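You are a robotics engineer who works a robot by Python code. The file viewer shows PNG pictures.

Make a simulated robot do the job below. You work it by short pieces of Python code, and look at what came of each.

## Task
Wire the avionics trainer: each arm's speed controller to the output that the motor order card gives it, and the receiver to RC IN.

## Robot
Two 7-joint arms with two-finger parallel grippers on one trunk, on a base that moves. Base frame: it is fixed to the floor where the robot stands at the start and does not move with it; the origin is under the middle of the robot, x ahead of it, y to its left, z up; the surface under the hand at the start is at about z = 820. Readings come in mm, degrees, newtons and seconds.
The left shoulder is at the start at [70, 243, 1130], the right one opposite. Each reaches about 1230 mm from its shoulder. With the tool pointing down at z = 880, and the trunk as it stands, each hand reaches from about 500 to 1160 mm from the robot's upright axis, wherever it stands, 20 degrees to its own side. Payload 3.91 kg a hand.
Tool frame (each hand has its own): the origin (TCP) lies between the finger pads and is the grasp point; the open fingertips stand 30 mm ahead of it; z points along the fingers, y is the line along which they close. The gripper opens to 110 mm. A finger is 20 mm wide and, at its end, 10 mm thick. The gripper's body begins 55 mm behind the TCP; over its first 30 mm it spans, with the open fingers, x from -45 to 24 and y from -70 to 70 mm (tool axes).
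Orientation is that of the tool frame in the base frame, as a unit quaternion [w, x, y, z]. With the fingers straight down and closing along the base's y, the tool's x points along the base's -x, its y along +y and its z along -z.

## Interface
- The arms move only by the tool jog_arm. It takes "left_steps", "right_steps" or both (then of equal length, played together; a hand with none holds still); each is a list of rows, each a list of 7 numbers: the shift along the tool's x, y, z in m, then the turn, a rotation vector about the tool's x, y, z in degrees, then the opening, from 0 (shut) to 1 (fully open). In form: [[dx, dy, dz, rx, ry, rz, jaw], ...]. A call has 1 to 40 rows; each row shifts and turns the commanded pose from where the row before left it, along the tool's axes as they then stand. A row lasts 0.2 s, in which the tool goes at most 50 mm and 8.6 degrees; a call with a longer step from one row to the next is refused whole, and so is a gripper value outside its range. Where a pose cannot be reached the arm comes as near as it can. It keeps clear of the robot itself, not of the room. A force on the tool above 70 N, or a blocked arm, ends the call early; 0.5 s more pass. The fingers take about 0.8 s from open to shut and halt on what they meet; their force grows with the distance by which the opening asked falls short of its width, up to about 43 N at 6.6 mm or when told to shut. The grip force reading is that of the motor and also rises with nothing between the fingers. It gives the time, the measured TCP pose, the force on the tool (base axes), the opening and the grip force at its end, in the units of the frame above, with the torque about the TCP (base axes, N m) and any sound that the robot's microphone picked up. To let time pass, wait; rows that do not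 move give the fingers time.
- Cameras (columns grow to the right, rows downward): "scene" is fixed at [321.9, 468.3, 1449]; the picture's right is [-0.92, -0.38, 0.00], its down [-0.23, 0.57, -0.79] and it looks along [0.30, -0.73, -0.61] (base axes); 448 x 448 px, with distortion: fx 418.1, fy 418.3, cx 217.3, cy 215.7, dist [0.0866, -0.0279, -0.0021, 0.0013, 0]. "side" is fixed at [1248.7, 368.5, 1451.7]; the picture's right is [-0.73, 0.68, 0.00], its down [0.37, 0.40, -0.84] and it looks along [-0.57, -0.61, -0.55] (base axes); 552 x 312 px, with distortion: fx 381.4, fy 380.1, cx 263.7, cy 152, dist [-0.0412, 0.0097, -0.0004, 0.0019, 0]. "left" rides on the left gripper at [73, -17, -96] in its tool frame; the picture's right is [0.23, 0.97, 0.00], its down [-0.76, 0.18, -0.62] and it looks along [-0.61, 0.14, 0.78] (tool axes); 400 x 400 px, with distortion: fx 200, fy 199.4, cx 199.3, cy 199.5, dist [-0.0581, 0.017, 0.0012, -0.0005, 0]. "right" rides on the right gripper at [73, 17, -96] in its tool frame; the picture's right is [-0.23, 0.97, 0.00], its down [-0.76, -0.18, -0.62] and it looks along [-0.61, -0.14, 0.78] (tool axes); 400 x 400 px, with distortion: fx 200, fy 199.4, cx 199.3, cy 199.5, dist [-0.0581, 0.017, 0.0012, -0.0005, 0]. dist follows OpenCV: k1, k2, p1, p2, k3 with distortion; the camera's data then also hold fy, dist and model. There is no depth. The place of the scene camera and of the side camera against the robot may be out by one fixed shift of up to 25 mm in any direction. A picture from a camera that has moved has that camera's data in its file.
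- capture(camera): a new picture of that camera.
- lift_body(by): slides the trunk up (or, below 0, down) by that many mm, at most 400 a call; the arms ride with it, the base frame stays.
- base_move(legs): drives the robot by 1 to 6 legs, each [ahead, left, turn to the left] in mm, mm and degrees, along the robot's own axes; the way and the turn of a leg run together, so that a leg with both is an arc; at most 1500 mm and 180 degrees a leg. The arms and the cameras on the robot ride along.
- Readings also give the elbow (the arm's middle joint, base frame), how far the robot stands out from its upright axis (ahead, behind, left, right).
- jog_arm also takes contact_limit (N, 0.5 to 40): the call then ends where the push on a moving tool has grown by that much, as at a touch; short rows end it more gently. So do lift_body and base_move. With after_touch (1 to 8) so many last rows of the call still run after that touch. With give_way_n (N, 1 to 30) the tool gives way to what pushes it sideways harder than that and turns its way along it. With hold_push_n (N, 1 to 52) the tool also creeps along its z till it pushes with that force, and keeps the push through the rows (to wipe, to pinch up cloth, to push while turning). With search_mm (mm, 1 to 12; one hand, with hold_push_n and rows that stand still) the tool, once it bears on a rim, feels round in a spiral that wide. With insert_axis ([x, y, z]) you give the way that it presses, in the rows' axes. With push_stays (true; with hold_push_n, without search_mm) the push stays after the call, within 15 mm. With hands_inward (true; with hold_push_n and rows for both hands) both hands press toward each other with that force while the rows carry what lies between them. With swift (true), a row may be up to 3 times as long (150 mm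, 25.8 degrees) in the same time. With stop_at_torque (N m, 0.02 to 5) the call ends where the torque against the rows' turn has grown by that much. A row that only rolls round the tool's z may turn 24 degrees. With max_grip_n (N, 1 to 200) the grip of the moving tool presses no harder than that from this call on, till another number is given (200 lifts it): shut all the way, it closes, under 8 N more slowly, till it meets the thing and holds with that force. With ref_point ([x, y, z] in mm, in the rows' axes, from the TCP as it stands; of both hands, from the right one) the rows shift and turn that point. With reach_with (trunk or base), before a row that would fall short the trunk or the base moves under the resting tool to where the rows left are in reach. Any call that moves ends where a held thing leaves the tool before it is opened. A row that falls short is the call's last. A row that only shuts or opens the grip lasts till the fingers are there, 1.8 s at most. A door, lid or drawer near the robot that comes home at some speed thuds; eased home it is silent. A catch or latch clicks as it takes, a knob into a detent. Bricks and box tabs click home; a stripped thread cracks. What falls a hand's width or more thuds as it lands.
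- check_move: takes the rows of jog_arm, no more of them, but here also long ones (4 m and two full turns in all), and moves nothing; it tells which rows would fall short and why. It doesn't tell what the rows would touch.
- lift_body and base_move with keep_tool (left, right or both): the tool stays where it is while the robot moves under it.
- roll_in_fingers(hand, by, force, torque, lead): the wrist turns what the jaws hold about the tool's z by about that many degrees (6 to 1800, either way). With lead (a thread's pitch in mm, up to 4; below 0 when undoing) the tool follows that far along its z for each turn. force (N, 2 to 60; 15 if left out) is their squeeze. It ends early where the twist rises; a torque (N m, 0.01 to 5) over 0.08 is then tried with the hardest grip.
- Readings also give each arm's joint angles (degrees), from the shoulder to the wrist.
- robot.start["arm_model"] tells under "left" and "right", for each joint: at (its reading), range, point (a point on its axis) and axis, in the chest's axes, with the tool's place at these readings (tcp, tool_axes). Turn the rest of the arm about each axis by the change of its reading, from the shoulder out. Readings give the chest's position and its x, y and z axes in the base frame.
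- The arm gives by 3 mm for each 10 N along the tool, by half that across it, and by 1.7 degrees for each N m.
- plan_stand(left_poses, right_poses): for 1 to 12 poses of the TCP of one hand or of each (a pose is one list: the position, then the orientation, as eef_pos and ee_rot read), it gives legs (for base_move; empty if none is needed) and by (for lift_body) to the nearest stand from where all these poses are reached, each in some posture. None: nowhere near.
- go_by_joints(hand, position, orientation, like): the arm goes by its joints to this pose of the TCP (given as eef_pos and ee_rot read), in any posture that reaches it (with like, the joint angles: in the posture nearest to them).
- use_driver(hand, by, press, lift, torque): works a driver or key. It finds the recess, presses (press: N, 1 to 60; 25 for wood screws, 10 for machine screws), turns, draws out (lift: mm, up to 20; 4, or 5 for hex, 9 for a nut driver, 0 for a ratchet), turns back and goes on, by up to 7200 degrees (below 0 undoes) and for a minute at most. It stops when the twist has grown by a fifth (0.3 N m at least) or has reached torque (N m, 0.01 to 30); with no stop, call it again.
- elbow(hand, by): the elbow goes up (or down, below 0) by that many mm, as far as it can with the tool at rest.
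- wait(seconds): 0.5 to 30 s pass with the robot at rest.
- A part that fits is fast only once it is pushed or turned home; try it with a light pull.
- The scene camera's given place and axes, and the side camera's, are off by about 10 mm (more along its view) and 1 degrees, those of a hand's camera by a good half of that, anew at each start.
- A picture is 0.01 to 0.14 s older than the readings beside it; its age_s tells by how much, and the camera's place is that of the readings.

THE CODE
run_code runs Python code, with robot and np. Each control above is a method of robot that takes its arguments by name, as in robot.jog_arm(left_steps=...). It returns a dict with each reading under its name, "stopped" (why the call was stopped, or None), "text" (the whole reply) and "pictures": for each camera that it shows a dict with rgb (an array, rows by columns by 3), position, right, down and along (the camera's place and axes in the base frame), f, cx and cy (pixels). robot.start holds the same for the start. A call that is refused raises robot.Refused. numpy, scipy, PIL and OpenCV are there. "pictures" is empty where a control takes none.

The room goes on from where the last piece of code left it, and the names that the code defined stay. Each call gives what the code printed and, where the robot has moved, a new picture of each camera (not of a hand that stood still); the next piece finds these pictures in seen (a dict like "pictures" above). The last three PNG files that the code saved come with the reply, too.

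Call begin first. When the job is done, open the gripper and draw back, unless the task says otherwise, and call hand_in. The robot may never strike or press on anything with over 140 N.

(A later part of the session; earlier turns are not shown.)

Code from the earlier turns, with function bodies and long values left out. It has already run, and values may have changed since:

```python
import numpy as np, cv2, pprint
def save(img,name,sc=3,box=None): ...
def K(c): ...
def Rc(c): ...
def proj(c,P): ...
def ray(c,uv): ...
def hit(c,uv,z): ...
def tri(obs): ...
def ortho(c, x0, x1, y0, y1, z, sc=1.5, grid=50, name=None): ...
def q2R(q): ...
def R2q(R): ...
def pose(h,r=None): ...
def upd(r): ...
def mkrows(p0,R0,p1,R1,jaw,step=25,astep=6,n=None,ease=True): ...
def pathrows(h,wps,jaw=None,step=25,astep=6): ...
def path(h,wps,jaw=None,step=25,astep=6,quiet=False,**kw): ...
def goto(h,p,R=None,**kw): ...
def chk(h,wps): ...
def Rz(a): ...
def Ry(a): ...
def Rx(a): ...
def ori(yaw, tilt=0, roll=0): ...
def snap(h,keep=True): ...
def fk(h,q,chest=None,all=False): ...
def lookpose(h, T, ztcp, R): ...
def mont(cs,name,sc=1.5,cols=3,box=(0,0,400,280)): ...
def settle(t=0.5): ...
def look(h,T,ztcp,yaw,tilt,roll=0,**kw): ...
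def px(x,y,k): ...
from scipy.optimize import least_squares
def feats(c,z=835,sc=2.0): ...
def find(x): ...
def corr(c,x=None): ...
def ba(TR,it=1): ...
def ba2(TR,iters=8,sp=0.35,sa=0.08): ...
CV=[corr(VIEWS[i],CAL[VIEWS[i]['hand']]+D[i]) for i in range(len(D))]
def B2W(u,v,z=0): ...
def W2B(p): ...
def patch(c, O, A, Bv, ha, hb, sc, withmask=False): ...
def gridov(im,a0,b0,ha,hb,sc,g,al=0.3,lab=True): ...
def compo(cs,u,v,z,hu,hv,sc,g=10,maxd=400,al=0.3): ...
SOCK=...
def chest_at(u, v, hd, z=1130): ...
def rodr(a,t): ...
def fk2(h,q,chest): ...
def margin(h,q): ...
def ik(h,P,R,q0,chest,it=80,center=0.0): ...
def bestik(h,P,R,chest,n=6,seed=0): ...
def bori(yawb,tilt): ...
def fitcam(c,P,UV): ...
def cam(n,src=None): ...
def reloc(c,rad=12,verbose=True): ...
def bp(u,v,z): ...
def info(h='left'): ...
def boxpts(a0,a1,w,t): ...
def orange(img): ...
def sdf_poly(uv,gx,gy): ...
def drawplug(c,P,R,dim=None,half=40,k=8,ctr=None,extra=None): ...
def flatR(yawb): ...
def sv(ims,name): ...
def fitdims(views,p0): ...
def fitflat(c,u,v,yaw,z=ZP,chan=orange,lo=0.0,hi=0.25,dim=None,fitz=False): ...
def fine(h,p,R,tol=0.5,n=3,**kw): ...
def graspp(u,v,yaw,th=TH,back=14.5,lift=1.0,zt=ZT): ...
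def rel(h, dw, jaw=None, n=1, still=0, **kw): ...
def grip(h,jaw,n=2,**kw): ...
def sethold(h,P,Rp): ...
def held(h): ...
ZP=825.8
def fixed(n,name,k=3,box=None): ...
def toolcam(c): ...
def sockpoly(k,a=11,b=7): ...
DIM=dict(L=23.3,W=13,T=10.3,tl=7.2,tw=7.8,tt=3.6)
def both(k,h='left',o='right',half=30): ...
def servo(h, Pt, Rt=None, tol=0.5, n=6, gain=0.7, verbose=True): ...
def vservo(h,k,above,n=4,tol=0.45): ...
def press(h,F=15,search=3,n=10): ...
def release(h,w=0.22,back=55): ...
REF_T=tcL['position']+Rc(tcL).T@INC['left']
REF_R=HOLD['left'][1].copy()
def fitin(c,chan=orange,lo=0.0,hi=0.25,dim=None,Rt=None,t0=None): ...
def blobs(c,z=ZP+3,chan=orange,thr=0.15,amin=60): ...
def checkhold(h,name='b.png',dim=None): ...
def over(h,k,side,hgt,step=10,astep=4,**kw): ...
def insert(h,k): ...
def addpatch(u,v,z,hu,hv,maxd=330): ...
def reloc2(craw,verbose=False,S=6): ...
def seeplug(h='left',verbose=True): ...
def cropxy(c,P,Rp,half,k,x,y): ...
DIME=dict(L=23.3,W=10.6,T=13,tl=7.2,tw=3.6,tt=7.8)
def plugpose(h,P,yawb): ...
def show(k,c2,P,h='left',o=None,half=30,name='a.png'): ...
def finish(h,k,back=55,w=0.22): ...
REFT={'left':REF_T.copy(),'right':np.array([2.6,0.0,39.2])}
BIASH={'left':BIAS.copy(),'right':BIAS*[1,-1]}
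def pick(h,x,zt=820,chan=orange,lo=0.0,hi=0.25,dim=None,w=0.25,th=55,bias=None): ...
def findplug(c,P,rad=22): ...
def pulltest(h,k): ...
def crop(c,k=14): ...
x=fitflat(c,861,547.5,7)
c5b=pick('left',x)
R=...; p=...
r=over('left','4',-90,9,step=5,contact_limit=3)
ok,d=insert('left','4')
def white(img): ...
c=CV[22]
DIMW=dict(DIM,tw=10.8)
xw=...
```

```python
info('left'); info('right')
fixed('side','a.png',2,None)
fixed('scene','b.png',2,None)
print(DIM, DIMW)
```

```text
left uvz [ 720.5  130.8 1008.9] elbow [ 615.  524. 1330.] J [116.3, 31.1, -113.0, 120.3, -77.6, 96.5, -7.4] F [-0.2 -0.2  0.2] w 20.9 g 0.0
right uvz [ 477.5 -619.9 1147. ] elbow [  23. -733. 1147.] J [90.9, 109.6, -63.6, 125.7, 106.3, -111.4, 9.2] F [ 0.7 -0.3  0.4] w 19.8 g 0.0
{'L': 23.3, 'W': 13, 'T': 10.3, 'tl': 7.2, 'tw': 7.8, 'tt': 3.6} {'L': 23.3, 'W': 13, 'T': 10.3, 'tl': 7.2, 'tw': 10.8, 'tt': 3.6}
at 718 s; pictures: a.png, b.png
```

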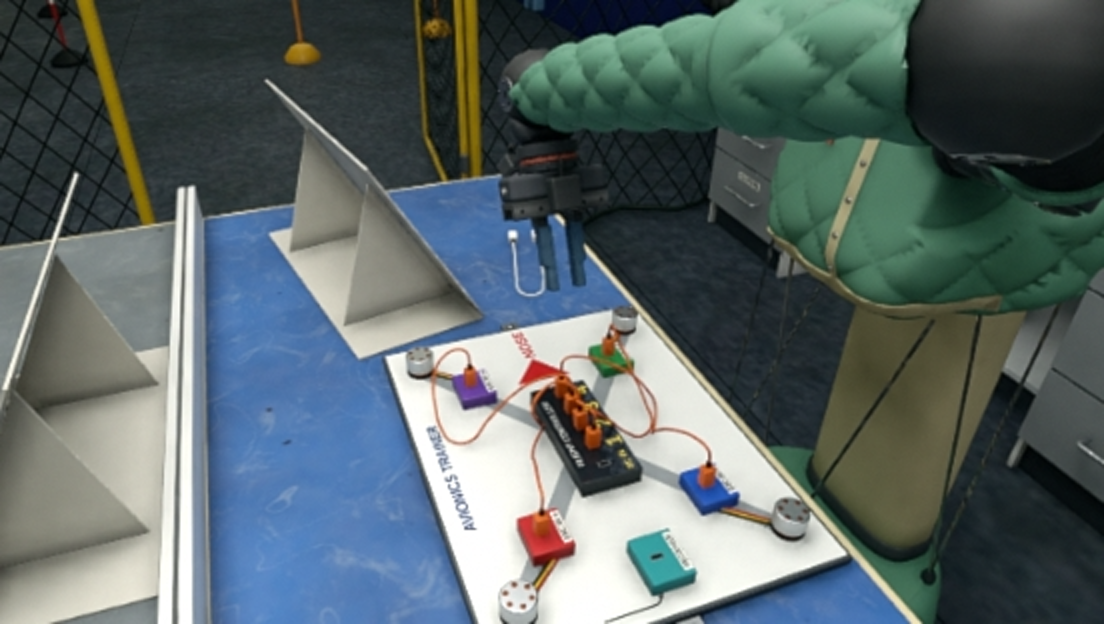

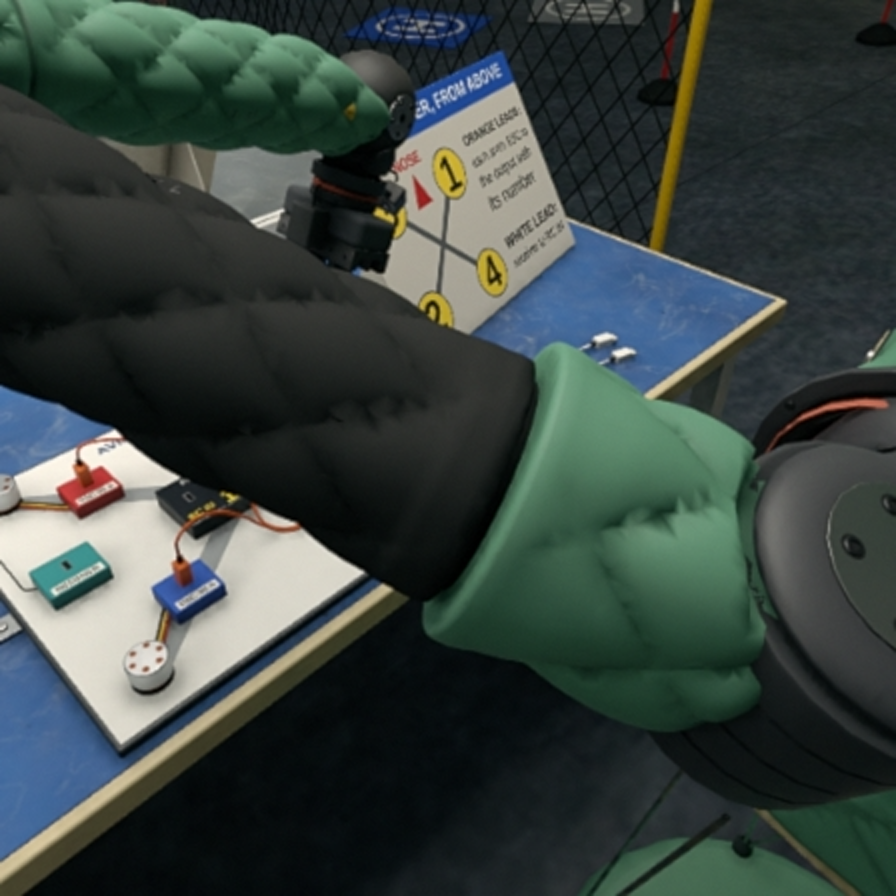

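```python
print(BIASH, REFT, DIME, ZP, SOCK)
for pl in ((600.5,-268.3,-105.7),(639.1,-279.5,-105.9)):
    p,R=graspp(*pl,lift=60)
    print(W2B(p))
    p0,R0=pose('left')
    r=chk('left',[(bp(650,0,1060),bori(-100,20)),(p+[0,0,60],R),(p,R),(p-[0,0,60],R)])
    print(r['text'][:600])
```

```text
{'left': array([0.78832909, 0.60297571]), 'right': array([ 0.78832909, -0.60297571])} {'left': array([ 1.67711871,  0.70948346, 38.92079607]), 'right': array([ 2.6,  0. , 39.2])} {'L': 23.3, 'W': 10.6, 'T': 13, 'tl': 7.2, 'tw': 3.6, 'tt': 7.8} 825.8 {'rc': (734.2, 296.3, 853), '1': (734.3, 266.2, 853), '2': (734.3, 236.2, 853), '3': (734.4, 206.2, 853), '4': (734.4, 176.1, 853), 'red': (829.3, 356.4, 849.2), 'purple': (829.4, 116.4, 849.2), 'blue': (645.2, 356.1, 849.2), 'green': (645.4, 116.2, 849.2), 'rx': (737.2, 421.2, 849.2)}
[ 609.52149333 -236.20501533  904.59881353]
every row is in reach
every row is in reach
[ 648.23347077 -247.43670175  904.59881353]
every row is in reach
every row is in reach
at 718 s; pictures: scene, side
```

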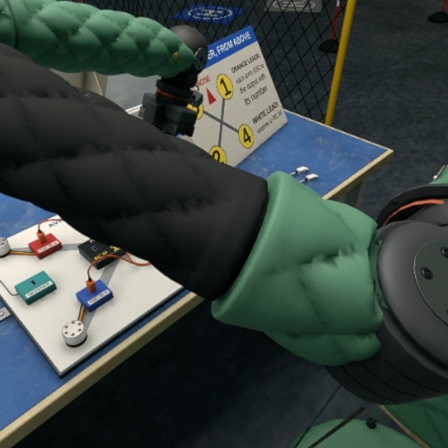

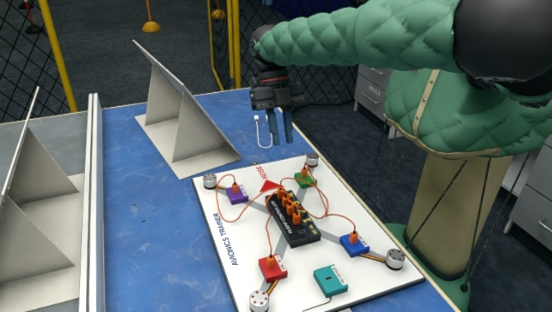

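```python
pl=(600.5,-268.3,-105.7)
p,R=graspp(*pl,lift=55)
r=path('left',[(bp(700,100,1050),bori(-92,-15)),(bp(640,-60,1050),bori(-100,20)),(p+[0,0,70],R)],jaw=0.25,step=20,astep=6)
info('left')
r=goto('left',p,R,step=12); settle(); info('left')
craw=snap('left',False); c=corr(craw)
W=white(c['rgb'])
save(c['rgb'],'a.png',2,None)
save(np.repeat((np.clip((W-0.4)/0.7,0,1)*255).astype(np.uint8)[...,None],3,2),'b.png',2,None)
for q in ((600.5,-268.3,-105.7),(639.1,-279.5,-105.9)):
    uv=proj(c,bp(q[0],q[1],ZP+5)-flatR(q[2])[:,0]*12)[0].astype(int); print(uv,c['rgb'][uv[1],uv[0]],W[uv[1],uv[0]],c['rgb'][uv[1]-25,uv[0]],W[uv[1]-25,uv[0]])
```

```text
left at [ 468.  -455.4  970.8] err [-0.8  0.2  1.2] aerr [-0.3 -0.3  0.1] F [0.7, 0.4, 0.4] w 27.6 J [86.4, 19.2, -92.2, 119.4, -87.5, 33.8, -9.6]
left uvz [ 608.7 -236.3  970.8] elbow [ 700.  413. 1098.] J [86.4, 19.2, -92.2, 119.4, -87.5, 33.8, -9.6] F [0.5 0.6 0.4] w 27.6 g 0.0
left at [ 468.  -455.7  898.8] err [-0.8 -0.1 -0.8] aerr [-0.1 -0.2 -0. ] F [-0.6, 0.2, -0.2] w 27.6 J [81.8, 19.1, -96.1, 118.0, -92.3, 31.2, -11.4]
left uvz [ 608.9 -236.6  899. ] elbow [ 695.  416. 1055.] J [81.8, 19.1, -96.1, 118.0, -92.3, 31.2, -11.4] F [-0.2 -0.4  0.5] w 27.6 g 0.1
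[183 195] [195 209 208] 0.8944954 [ 71 111 166] 0.4034091
[142 187] [223 238 239] 0.8955823 [ 65 109 170] 0.3611111
at 726 s; pictures: scene, left, side, a.png, b.png
```

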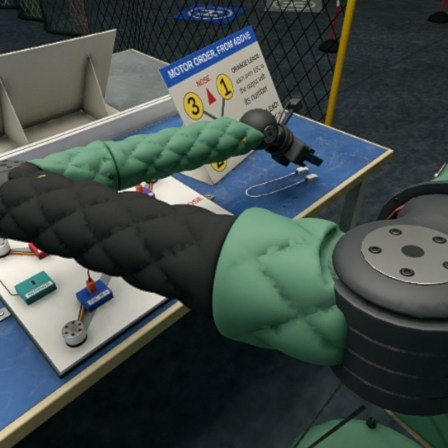

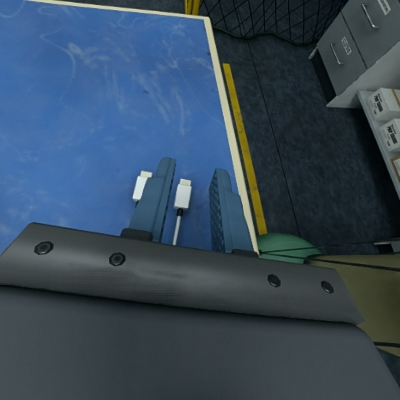

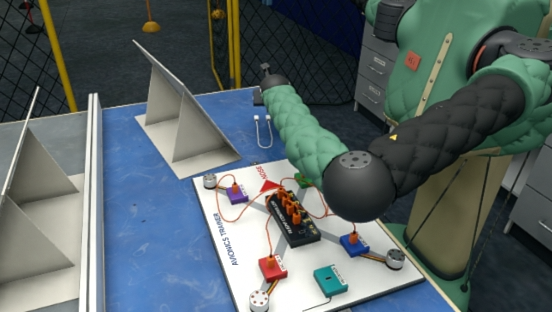

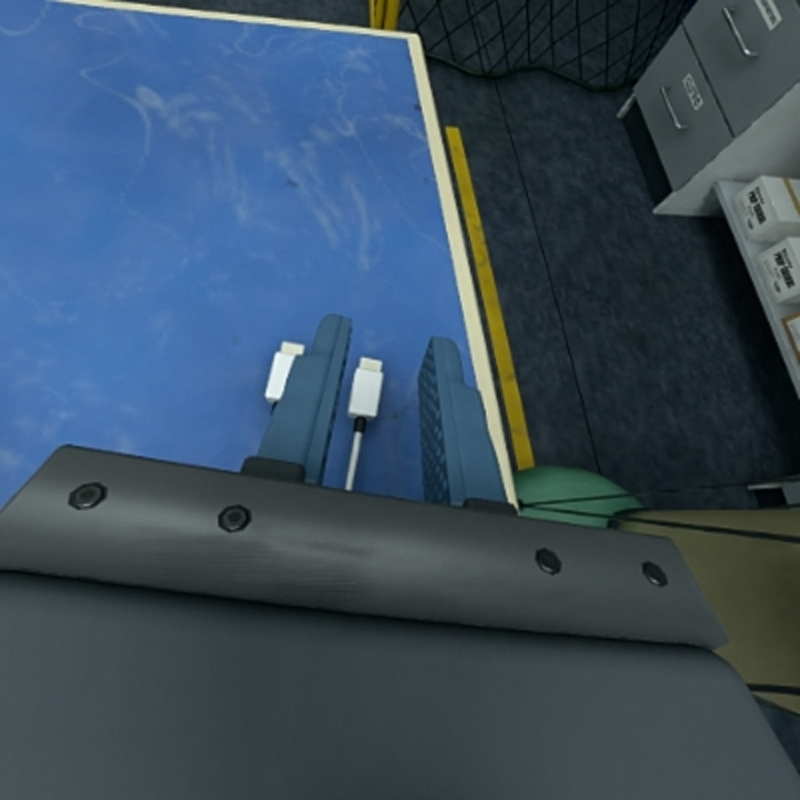

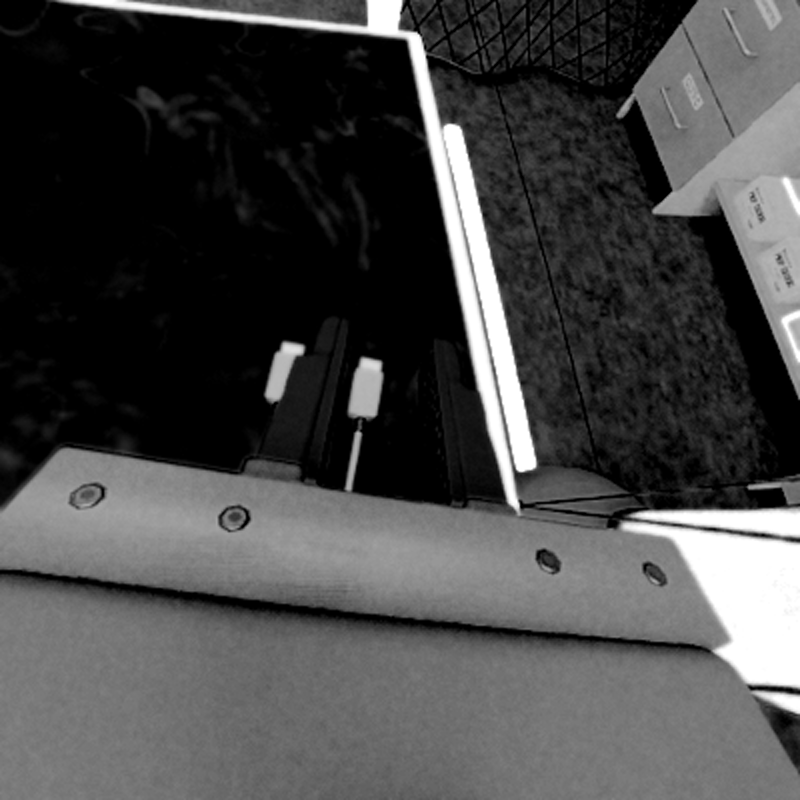

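```python
fitflat0,fitin0=fitflat,fitin
def _sd(c,P,R,dim,gx,gy):
    d=sdf_poly(proj(c,boxpts(-dim['L'],0,dim['W'],dim['T'])@R.T+P),gx,gy)
    if dim.get('pale'):
        d=np.minimum(d,sdf_poly(proj(c,boxpts(-1,dim['tl'],dim['tw'],dim['tt'])@R.T+P),gx,gy))
    return d
def fitflat(c,u,v,yaw,z=ZP,chan=orange,lo=0.0,hi=0.25,dim=None,fitz=False):
    dim=dim or DIM
    if not dim.get('pale'): return fitflat0(c,u,v,yaw,z,chan,lo,hi,dim)
    B=boxpts(-dim['L'],dim['tl'],dim['W'],dim['T']); x=np.array([u,v,yaw],float)
    O=np.clip((chan(c['rgb'])-lo)/(hi-lo),0,1)
    for it in range(3):
        uv=proj(c,B@flatR(x[2]).T+bp(x[0],x[1],z)); lo_=np.maximum(uv.min(0).astype(int)-6,0); hi_=np.minimum(uv.max(0).astype(int)+7,400)
        gy,gx=np.mgrid[lo_[1]:hi_[1],lo_[0]:hi_[0]]; o=O[gy,gx]; sg=[1.5,0.7,0.35][it]
        def res(x):
            d=_sd(c,bp(x[0],x[1],z),flatR(x[2]),dim,gx,gy)
            return (1/(1+np.exp(np.clip(d/sg,-30,30)))-o).ravel()
        x=least_squares(res,x).x
    return x
def fitin(c,chan=orange,lo=0.0,hi=0.25,dim=None,Rt=None,t0=None):
    dim=dim or DIM
    if not dim.get('pale'): return fitin0(c,chan,lo,hi,dim,Rt,t0)
    tc=toolcam(c); B=boxpts(-dim['L'],dim['tl'],dim['W'],dim['T']); x=np.zeros(2)
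    Rt=REF_R if Rt is None else Rt; t0=REF_T if t0 is None else t0
    O=np.clip((chan(c['rgb'])-lo)/(hi-lo),0,1)
    uv=proj(tc,B@Rt.T+t0); lo_=uv.min(0).astype(int)-[4,8]; hi_=uv.max(0).astype(int)+[5,8]
    gy,gx=np.mgrid[lo_[1]:hi_[1],lo_[0]:hi_[0]]; o=O[gy,gx]
    for sg in(1.5,0.7,0.35):
        def res(x):
            d=_sd(tc,t0+Rt[:,0]*x[0]+np.array([0,x[1],0]),Rt,dim,gx,gy)
            return (1/(1+np.exp(np.clip(d/sg,-30,30)))-o).ravel()
        x=least_squares(res,x).x
    return x
DIMW['pale']=True
x=fitflat(c,*pl,chan=white,lo=0.52,hi=0.8,dim=DIMW); print(x)
sv(drawplug(c,bp(x[0],x[1],ZP),flatR(x[2]),DIMW,half=28,k=12),'a.png')
```

```text
[ 601.64422519 -268.89752085 -105.19762871]
at 726 s; pictures: a.png
```

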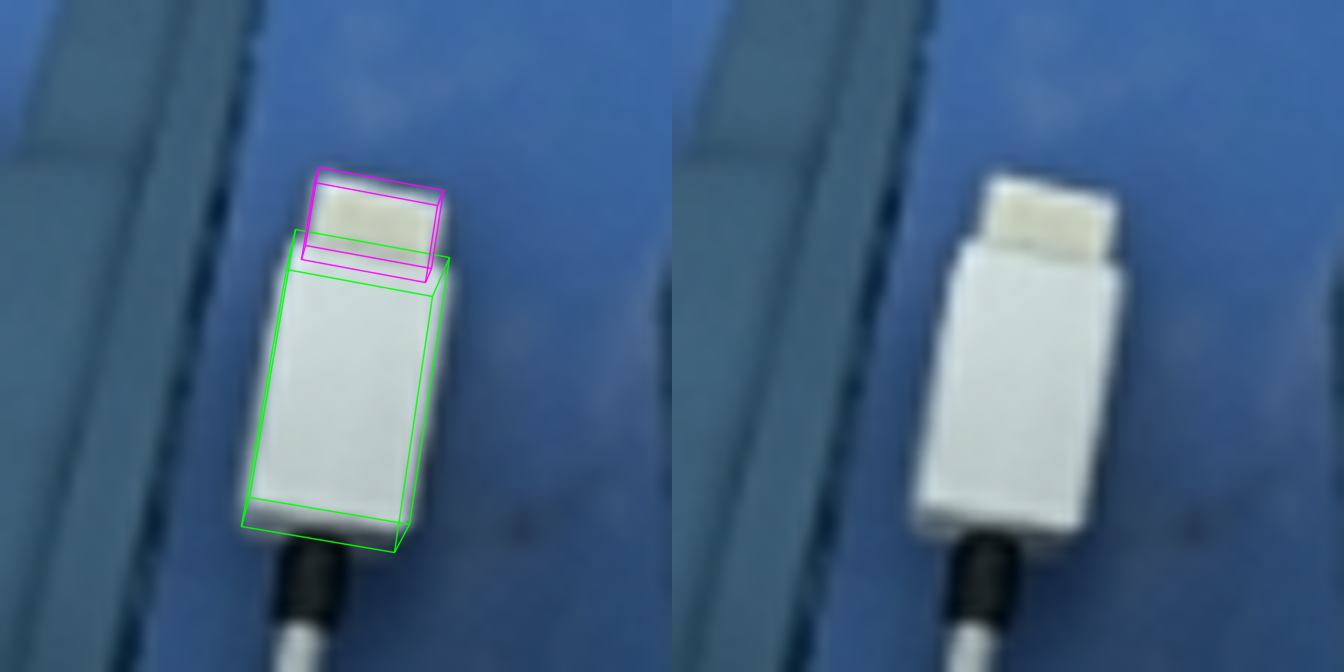

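```python
c5=pick('left',x,chan=white,lo=0.52,hi=0.8,dim=DIMW)
print(c5 is not None)
```

```text
fit [ 601.1 -268.5 -104.8]
to go [  0.6  -1.6 -12. ]
STOPPED: stopped in row 12 (left hand): the force on the tool changed by as much as was asked; the commanded pose now lies on the row's line, as far along as the tool got
corner z 819.8
left uvz [ 611.2 -239.2  847. ] elbow [ 690.  412. 1027.] J [78.7, 18.7, -99.0, 116.0, -95.9, 28.9, -11.7] F [-1.9  0.8 -0.3] w 12.7 g 43.3
in hand [ 0.6 -0.4]
True
at 735 s; pictures: scene, left, side, a.png
```

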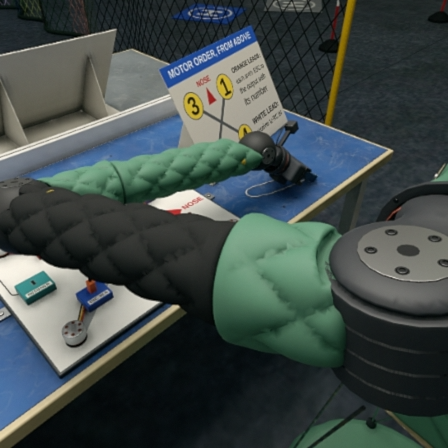

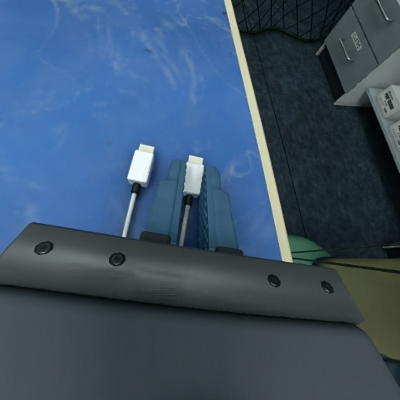

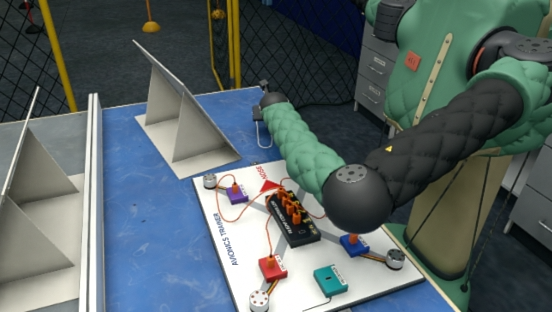

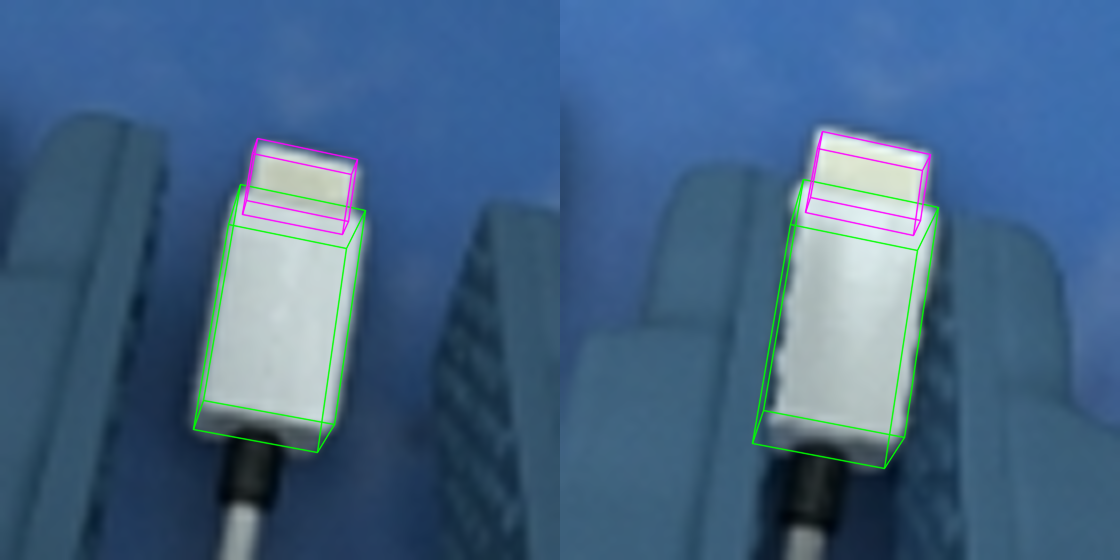

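```python
p0,R0=pose('left')
wps=[(p0+[0,0,50],R0),(bp(635,-215,1030),bori(-105,50)),(bp(648,-215,1150),bori(-100,45)),(bp(650,-215,1260),bori(-90,40))]
r=chk('left',wps+[(bp(670,-150,1340),bori(-70,35)),(bp(760,100,1340),bori(-30,30)),(bp(840,400,1340),bori(0,25)),(bp(860,540,1340),bori(0,25)),(bp(860,540,1200),bori(0,25))])
if 'every row' in r['text']:
    r=path('left',wps,step=10,astep=4); settle(1.0); info('left')
    fixed('scene','a.png',2,None); fixed('side','b.png',2,None)
```

```text
every row is in reach
left at [ 518.  -450.  1258.5] err [ 3.7  1.9 -1.5] aerr [-0.1  0.2 -0.3] F [0.5, 0.1, -0.4] w 12.7 J [111.9, 18.9, -81.3, 111.4, -69.1, 56.2, 6.3]
left uvz [ 652.8 -211.8 1258.4] elbow [ 658.  412. 1334.] J [111.9, 18.9, -81.3, 111.4, -69.1, 56.2, 6.3] F [ 0.1  0.1 -0.9] w 12.7 g 42.8
at 747 s; pictures: scene, left, side, a.png, b.png
```

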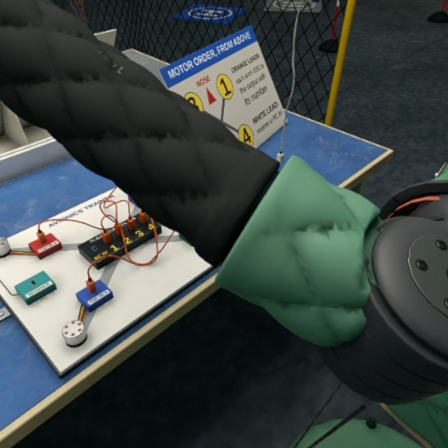

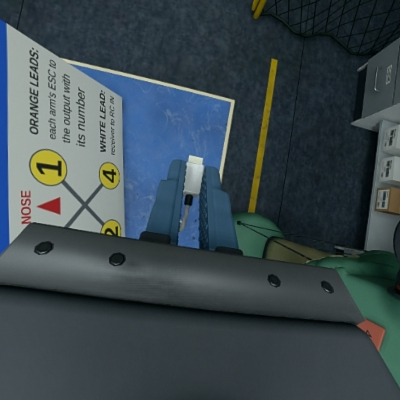

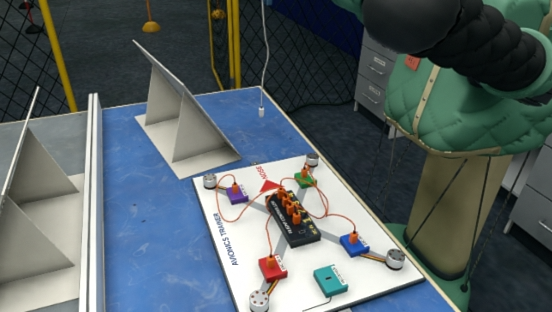

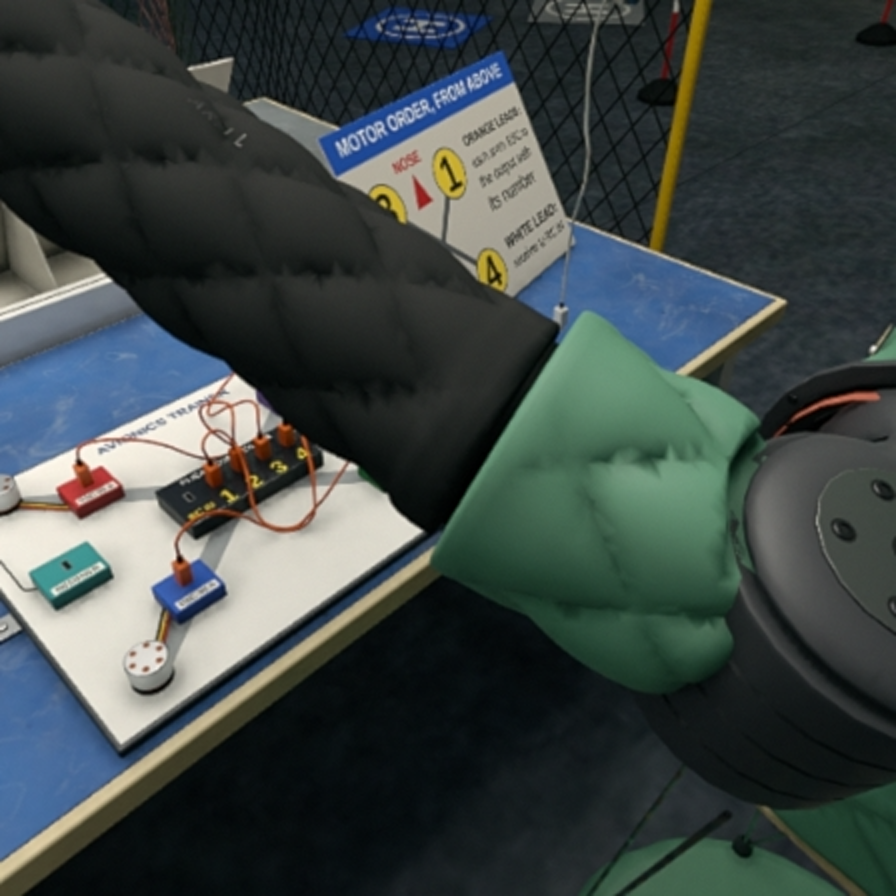

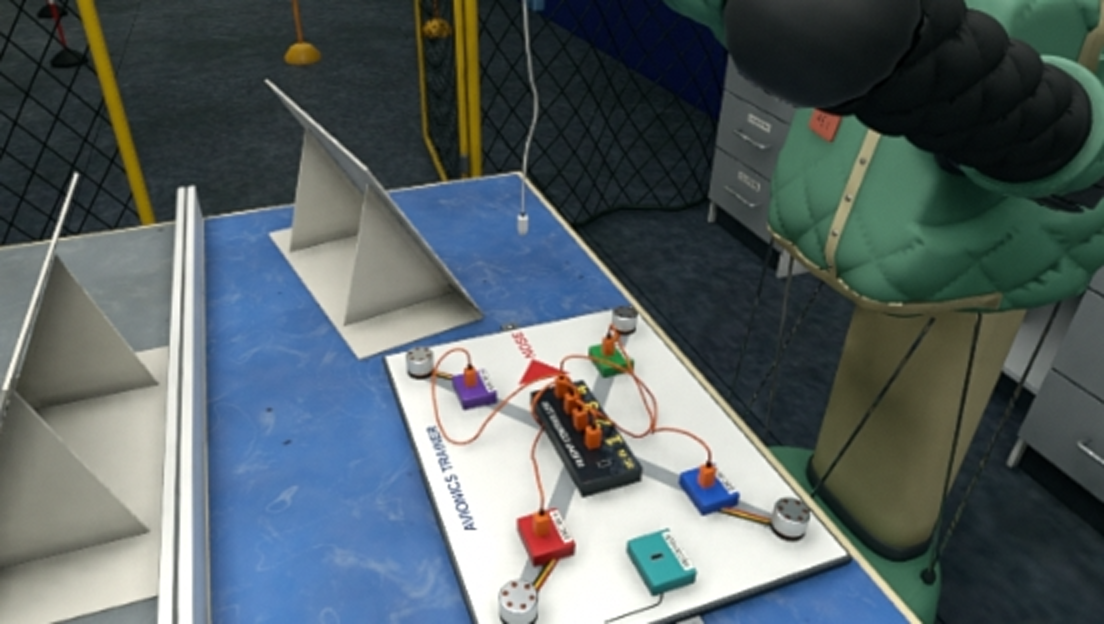

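```python
wps=[(bp(655,-190,1345),bori(-75,36)),(bp(700,-50,1350),bori(-55,33)),(bp(770,150,1350),bori(-30,30)),(bp(840,400,1350),bori(0,25)),(bp(860,542,1345),bori(0,25))]
r=chk('left',wps)
if 'every row' in r['text']:
    r=path('left',wps,step=10,astep=3); settle(2.0); info('left')
    r=goto('left',bp(860,542,1260),bori(0,25),step=8); settle(2.0)
    fixed('scene','a.png',2,None); fixed('side','b.png',2,None)
```

```text
every row is in reach
left at [1004.8  166.3 1343.2] err [ 1.4  3.4 -1.8] aerr [ 0.  0. -0.] F [-0.2, -0.2, -1.1] w 12.7 J [132.8, 65.6, -102.9, 94.5, -82.6, 92.6, 28.3]
left uvz [ 859.9  545.6 1343.3] elbow [ 371.  748. 1296.] J [132.8, 65.6, -102.9, 94.5, -82.6, 92.6, 28.3] F [0.2 0.5 0.1] w 12.7 g 42.5
left at [1001.6  162.8 1259.4] err [-1.8 -0.1 -0.6] aerr [ 0.1 -0.1 -0. ] F [0.2, -0.6, -0.3] w 12.7 J [128.6, 69.4, -104.5, 100.9, -85.8, 87.2, 30.8]
at 775 s; pictures: scene, left, side, a.png, b.png
```

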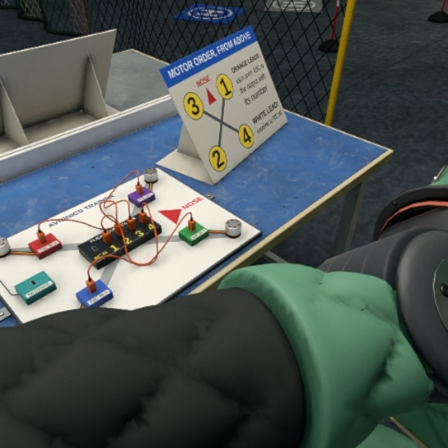

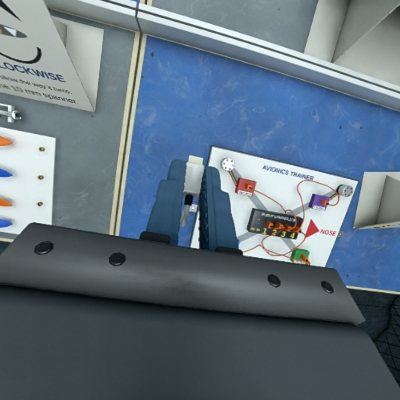

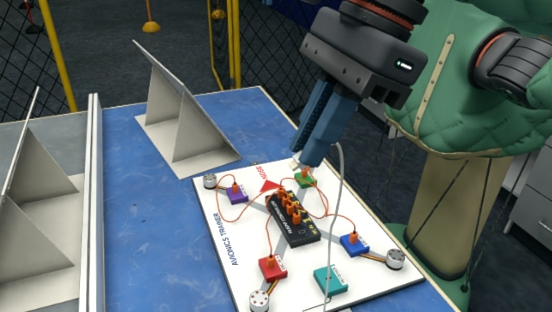

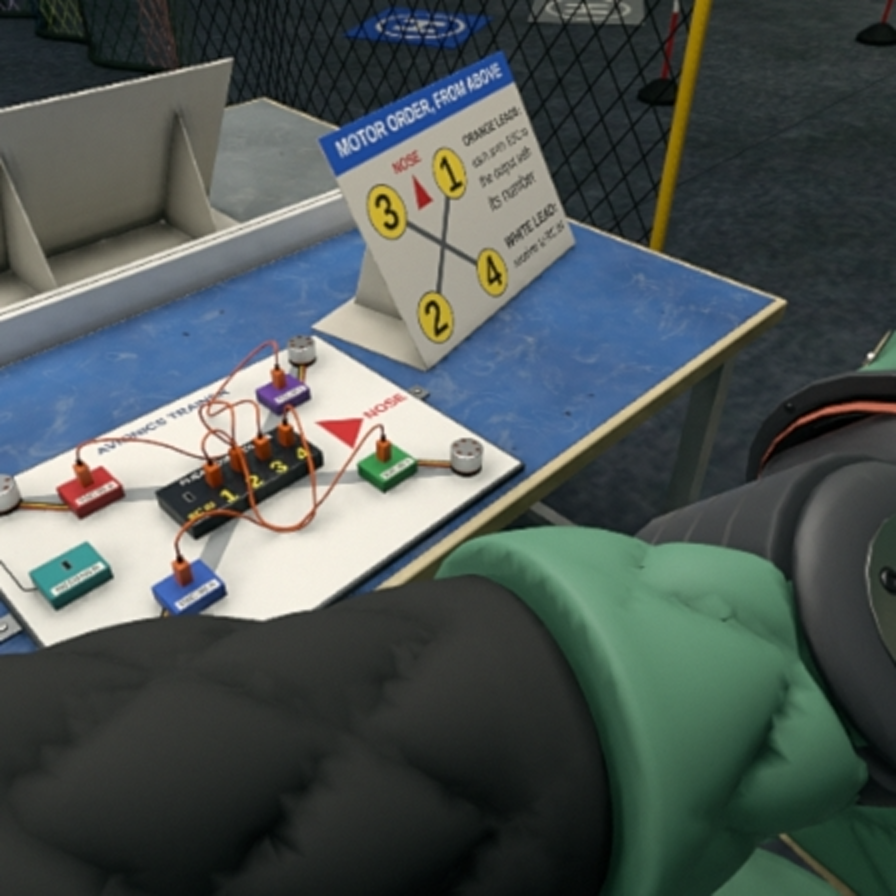

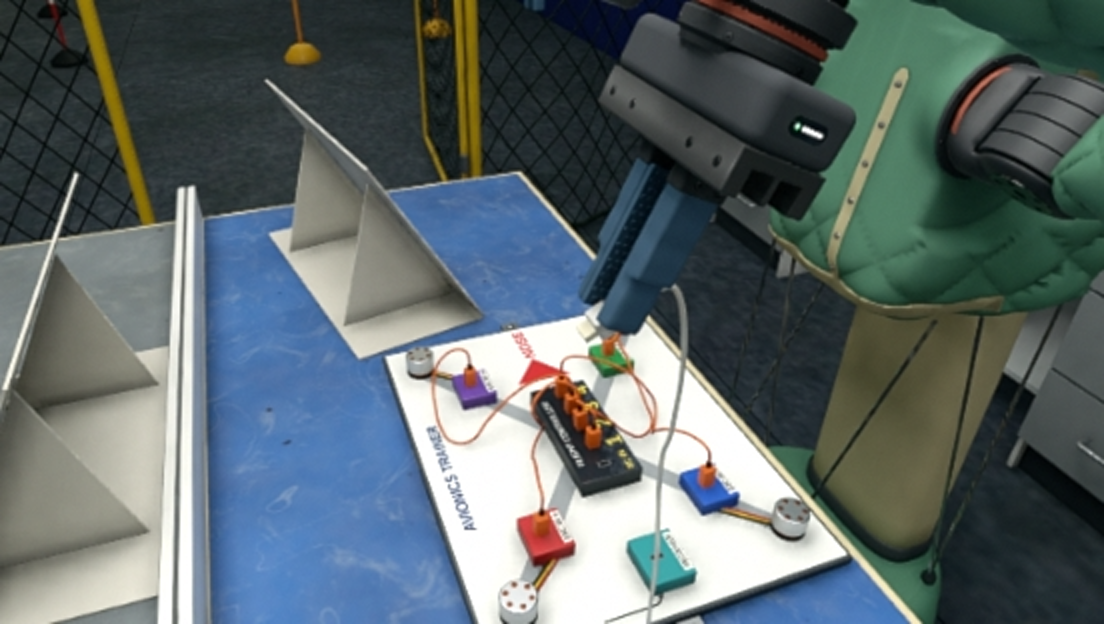

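```python
cs=fixed('side',None); cc=fixed('scene',None)
P,e=tri([(cs,np.array([523,214])/2-0.25),(cc,np.array([561,307])/2-0.25)]); print(W2B(P),e)
print(W2B(hit(cs,np.array([522.5,238])/2-0.25,P[2]-30)))
print('held',W2B(held('left')[0]))
# planned insertion pose
for k,yb in(('rc',90),('rx',90),('rx',-90)):
    p,R=plugpose('left',bp(*SOCK[k])+[0,0,16],yb); print(k,yb,W2B(p),np.round(W2B(R[:,2]),2),np.round(W2B(R[:,0]),2))
c=corr(snap('left',False)); save(c['rgb'],'a.png',3,(60,100,400,300))
```

```text
[ 653.01366298 -183.05353948  906.80636118] [array([0.2, 0.7]), array([ 0.3, -0.9])]
[ 660.55240105 -166.40711786  876.80636118]
held [ 879.34989252  540.78054117 1224.77730358]
rc 90 [734.2        315.99992883 904.1005335 ] [-0.   -0.58 -0.82] [ 0.    0.82 -0.58]
rx 90 [737.2        440.89992883 900.3005335 ] [-0.   -0.58 -0.82] [ 0.    0.82 -0.58]
rx -90 [737.2        401.50007117 900.3005335 ] [-0.    0.58 -0.82] [ 0.   -0.82 -0.58]
at 775 s; pictures: a.png
```

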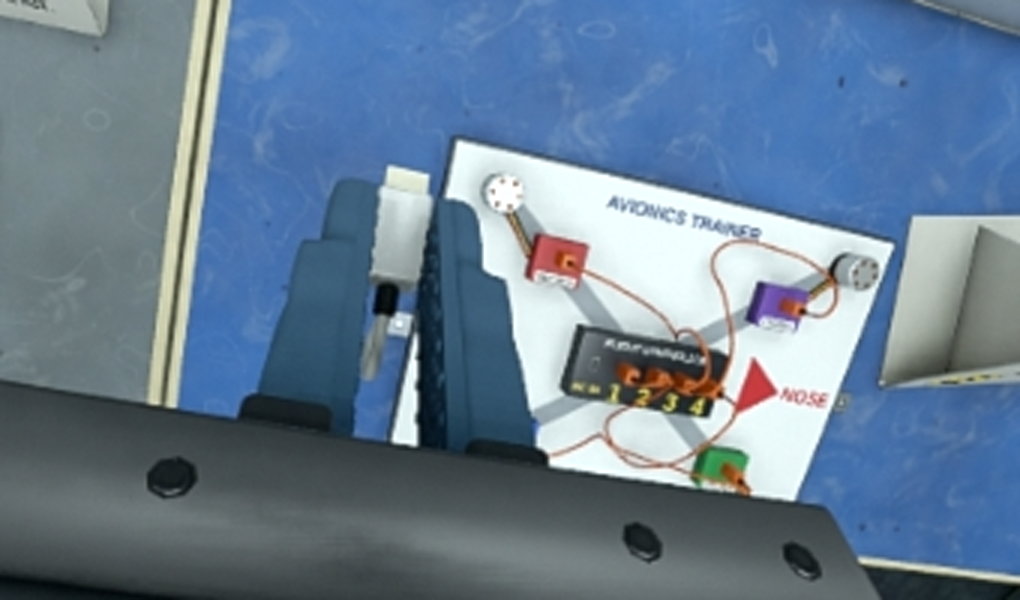

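```python
R=bori(0,25)
wps=[(bp(856,542,1208),R),(bp(815,542,1187),R),(bp(740,542,1135),R),(bp(690,530,1070),R)]
pr,Rr=plugpose('left',bp(*SOCK['rc'])+[0,0,7.2+9],90)
w2=[(bp(700,480,1045),bori(45,-5)),(bp(725,420,1020),Rr)]
r=chk('left',wps+w2+[(pr+[0,0,50],Rr),(pr-[0,0,16],Rr)])
if 'every row' in r['text']:
    r=path('left',wps,step=4); settle(1.0); info('left')
    c=corr(snap('left',False)); save(c['rgb'],'a.png',2,None)
```

```text
every row is in reach
left at [ 842.8  216.8 1069.9] err [ 0.6 -1.5 -0.1] aerr [-0.4 -0.2 -0. ] F [-0.5, 0.1, -1.1] w 12.7 J [121.1, 90.7, -106.6, 129.5, -96.9, 81.5, 39.5]
left uvz [ 691.1  529.  1069.9] elbow [ 208.  814. 1138.] J [121.1, 90.7, -106.6, 129.5, -96.8, 81.5, 39.5] F [0.  0.  0.5] w 12.7 g 43.8
at 791 s; pictures: scene, left, side, a.png
```

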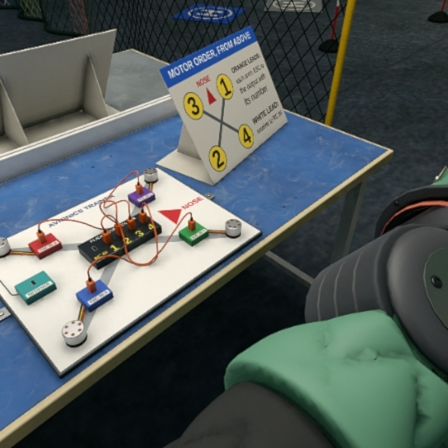

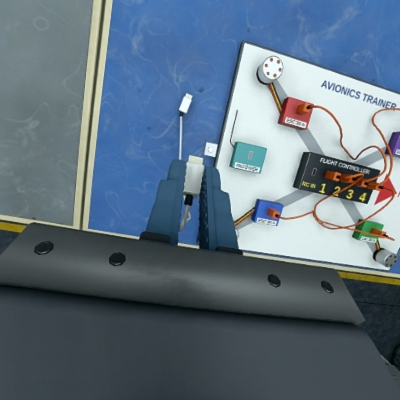

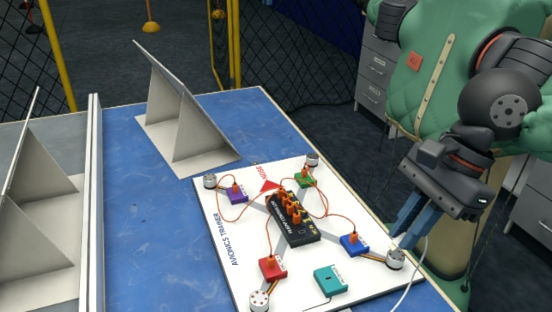

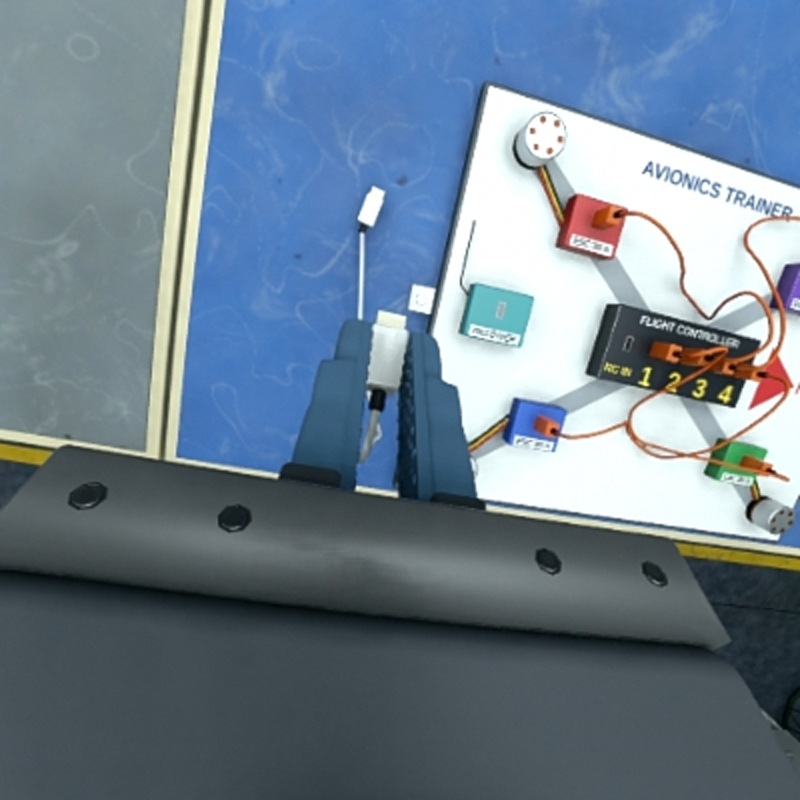

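```python
print(W2B(hit(c,np.array([373,205])/2,ZP+5)))
w2=[(bp(700,480,1035),bori(45,-5)),(bp(725,420,990),Rr),(pr+[0,0,35],Rr)]
r=path('left',w2,step=5,astep=3); settle(1.0); info('left')
c=corr(snap('left',False)); save(c['rgb'],'a.png',2,None)
fixed('scene','b.png',4,(0,150,220,400)); fixed('side','c.png',4,(220,130,450,312))
```

```text
[798.98850378 545.04468394 830.8       ]
left at [798.4   3.1 938.8] err [-0.9 -0.9 -0.5] aerr [ 0.3 -0.  -0. ] F [0.4, -0.5, 0.0] w 12.7 J [110.1, 70.8, -117.5, 121.5, -61.4, 54.5, 127.8]
left uvz [733.9 314.8 938.9] elbow [ 381.  772. 1186.] J [110.1, 70.8, -117.5, 121.5, -61.4, 54.5, 127.8] F [ 0.2 -0.  -1.4] w 12.7 g 43.0
at 805 s; pictures: scene, left, side, a.png, b.png, c.png
```

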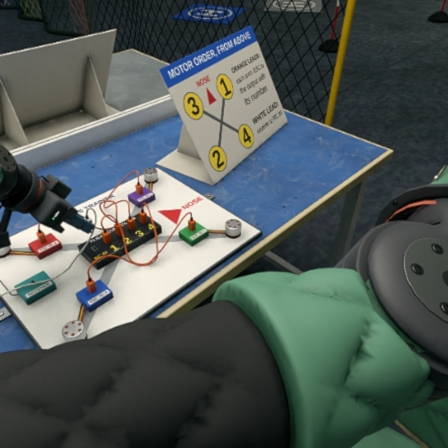

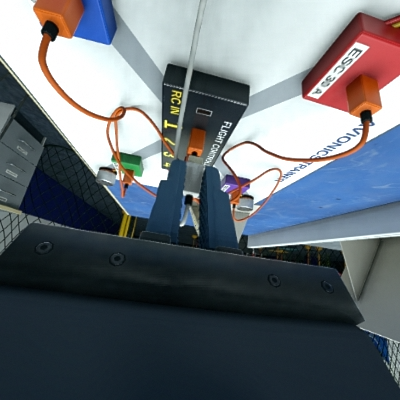

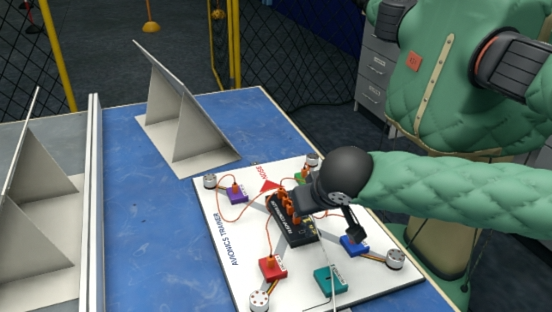

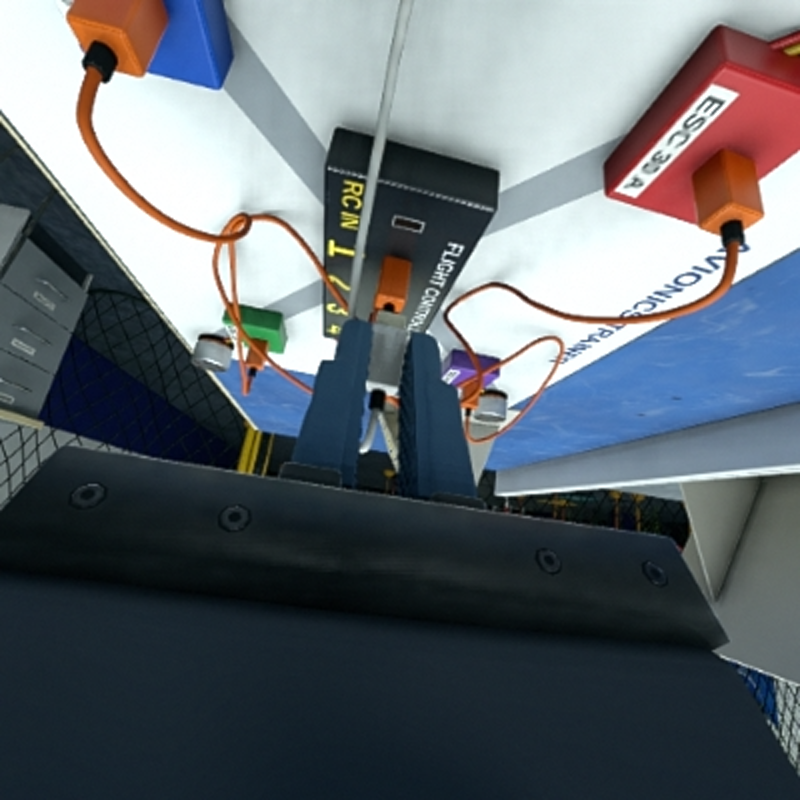

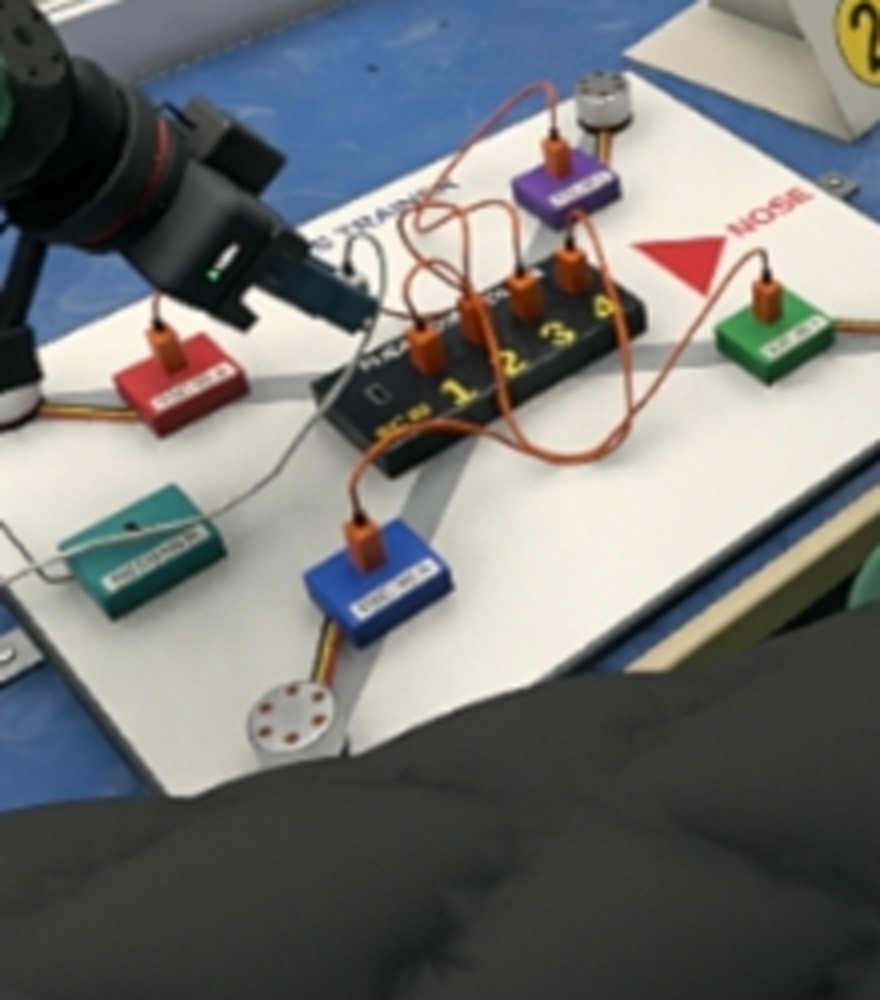

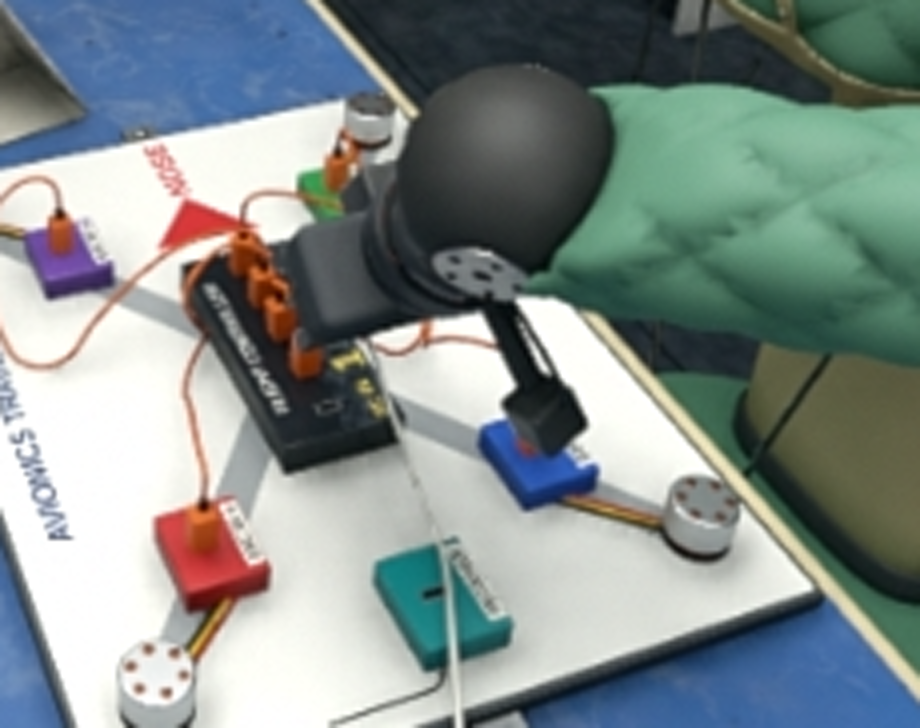

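```python
r=over('left','rc',90,9,step=6,contact_limit=4); info('left')
c2,P=vservo('left','rc',2.5,n=3,tol=0.7)
show('rc',c2,P,'left',half=40)
```

```text
left uvz [734.6 315.5 905.1] elbow [ 385.  769. 1179.] J [107.0, 70.6, -118.2, 121.0, -63.0, 51.7, 126.3] F [ 0.7 -0.   0.1] w 12.7 g 43.3
   patches 4 med 0.08 shift [-0.1  0.7 -1.4]
  seen off [0.3 0.  8.1] read off [ 0.6 -0.5  7.3]
   patches 1 med 0.06 shift [-0.1  0.4 -1.2]
  seen off [ 0.  -0.   0.4] read off [ 0.3 -0.4 -0.8]
at 808 s; pictures: scene, left, side, a.png
```

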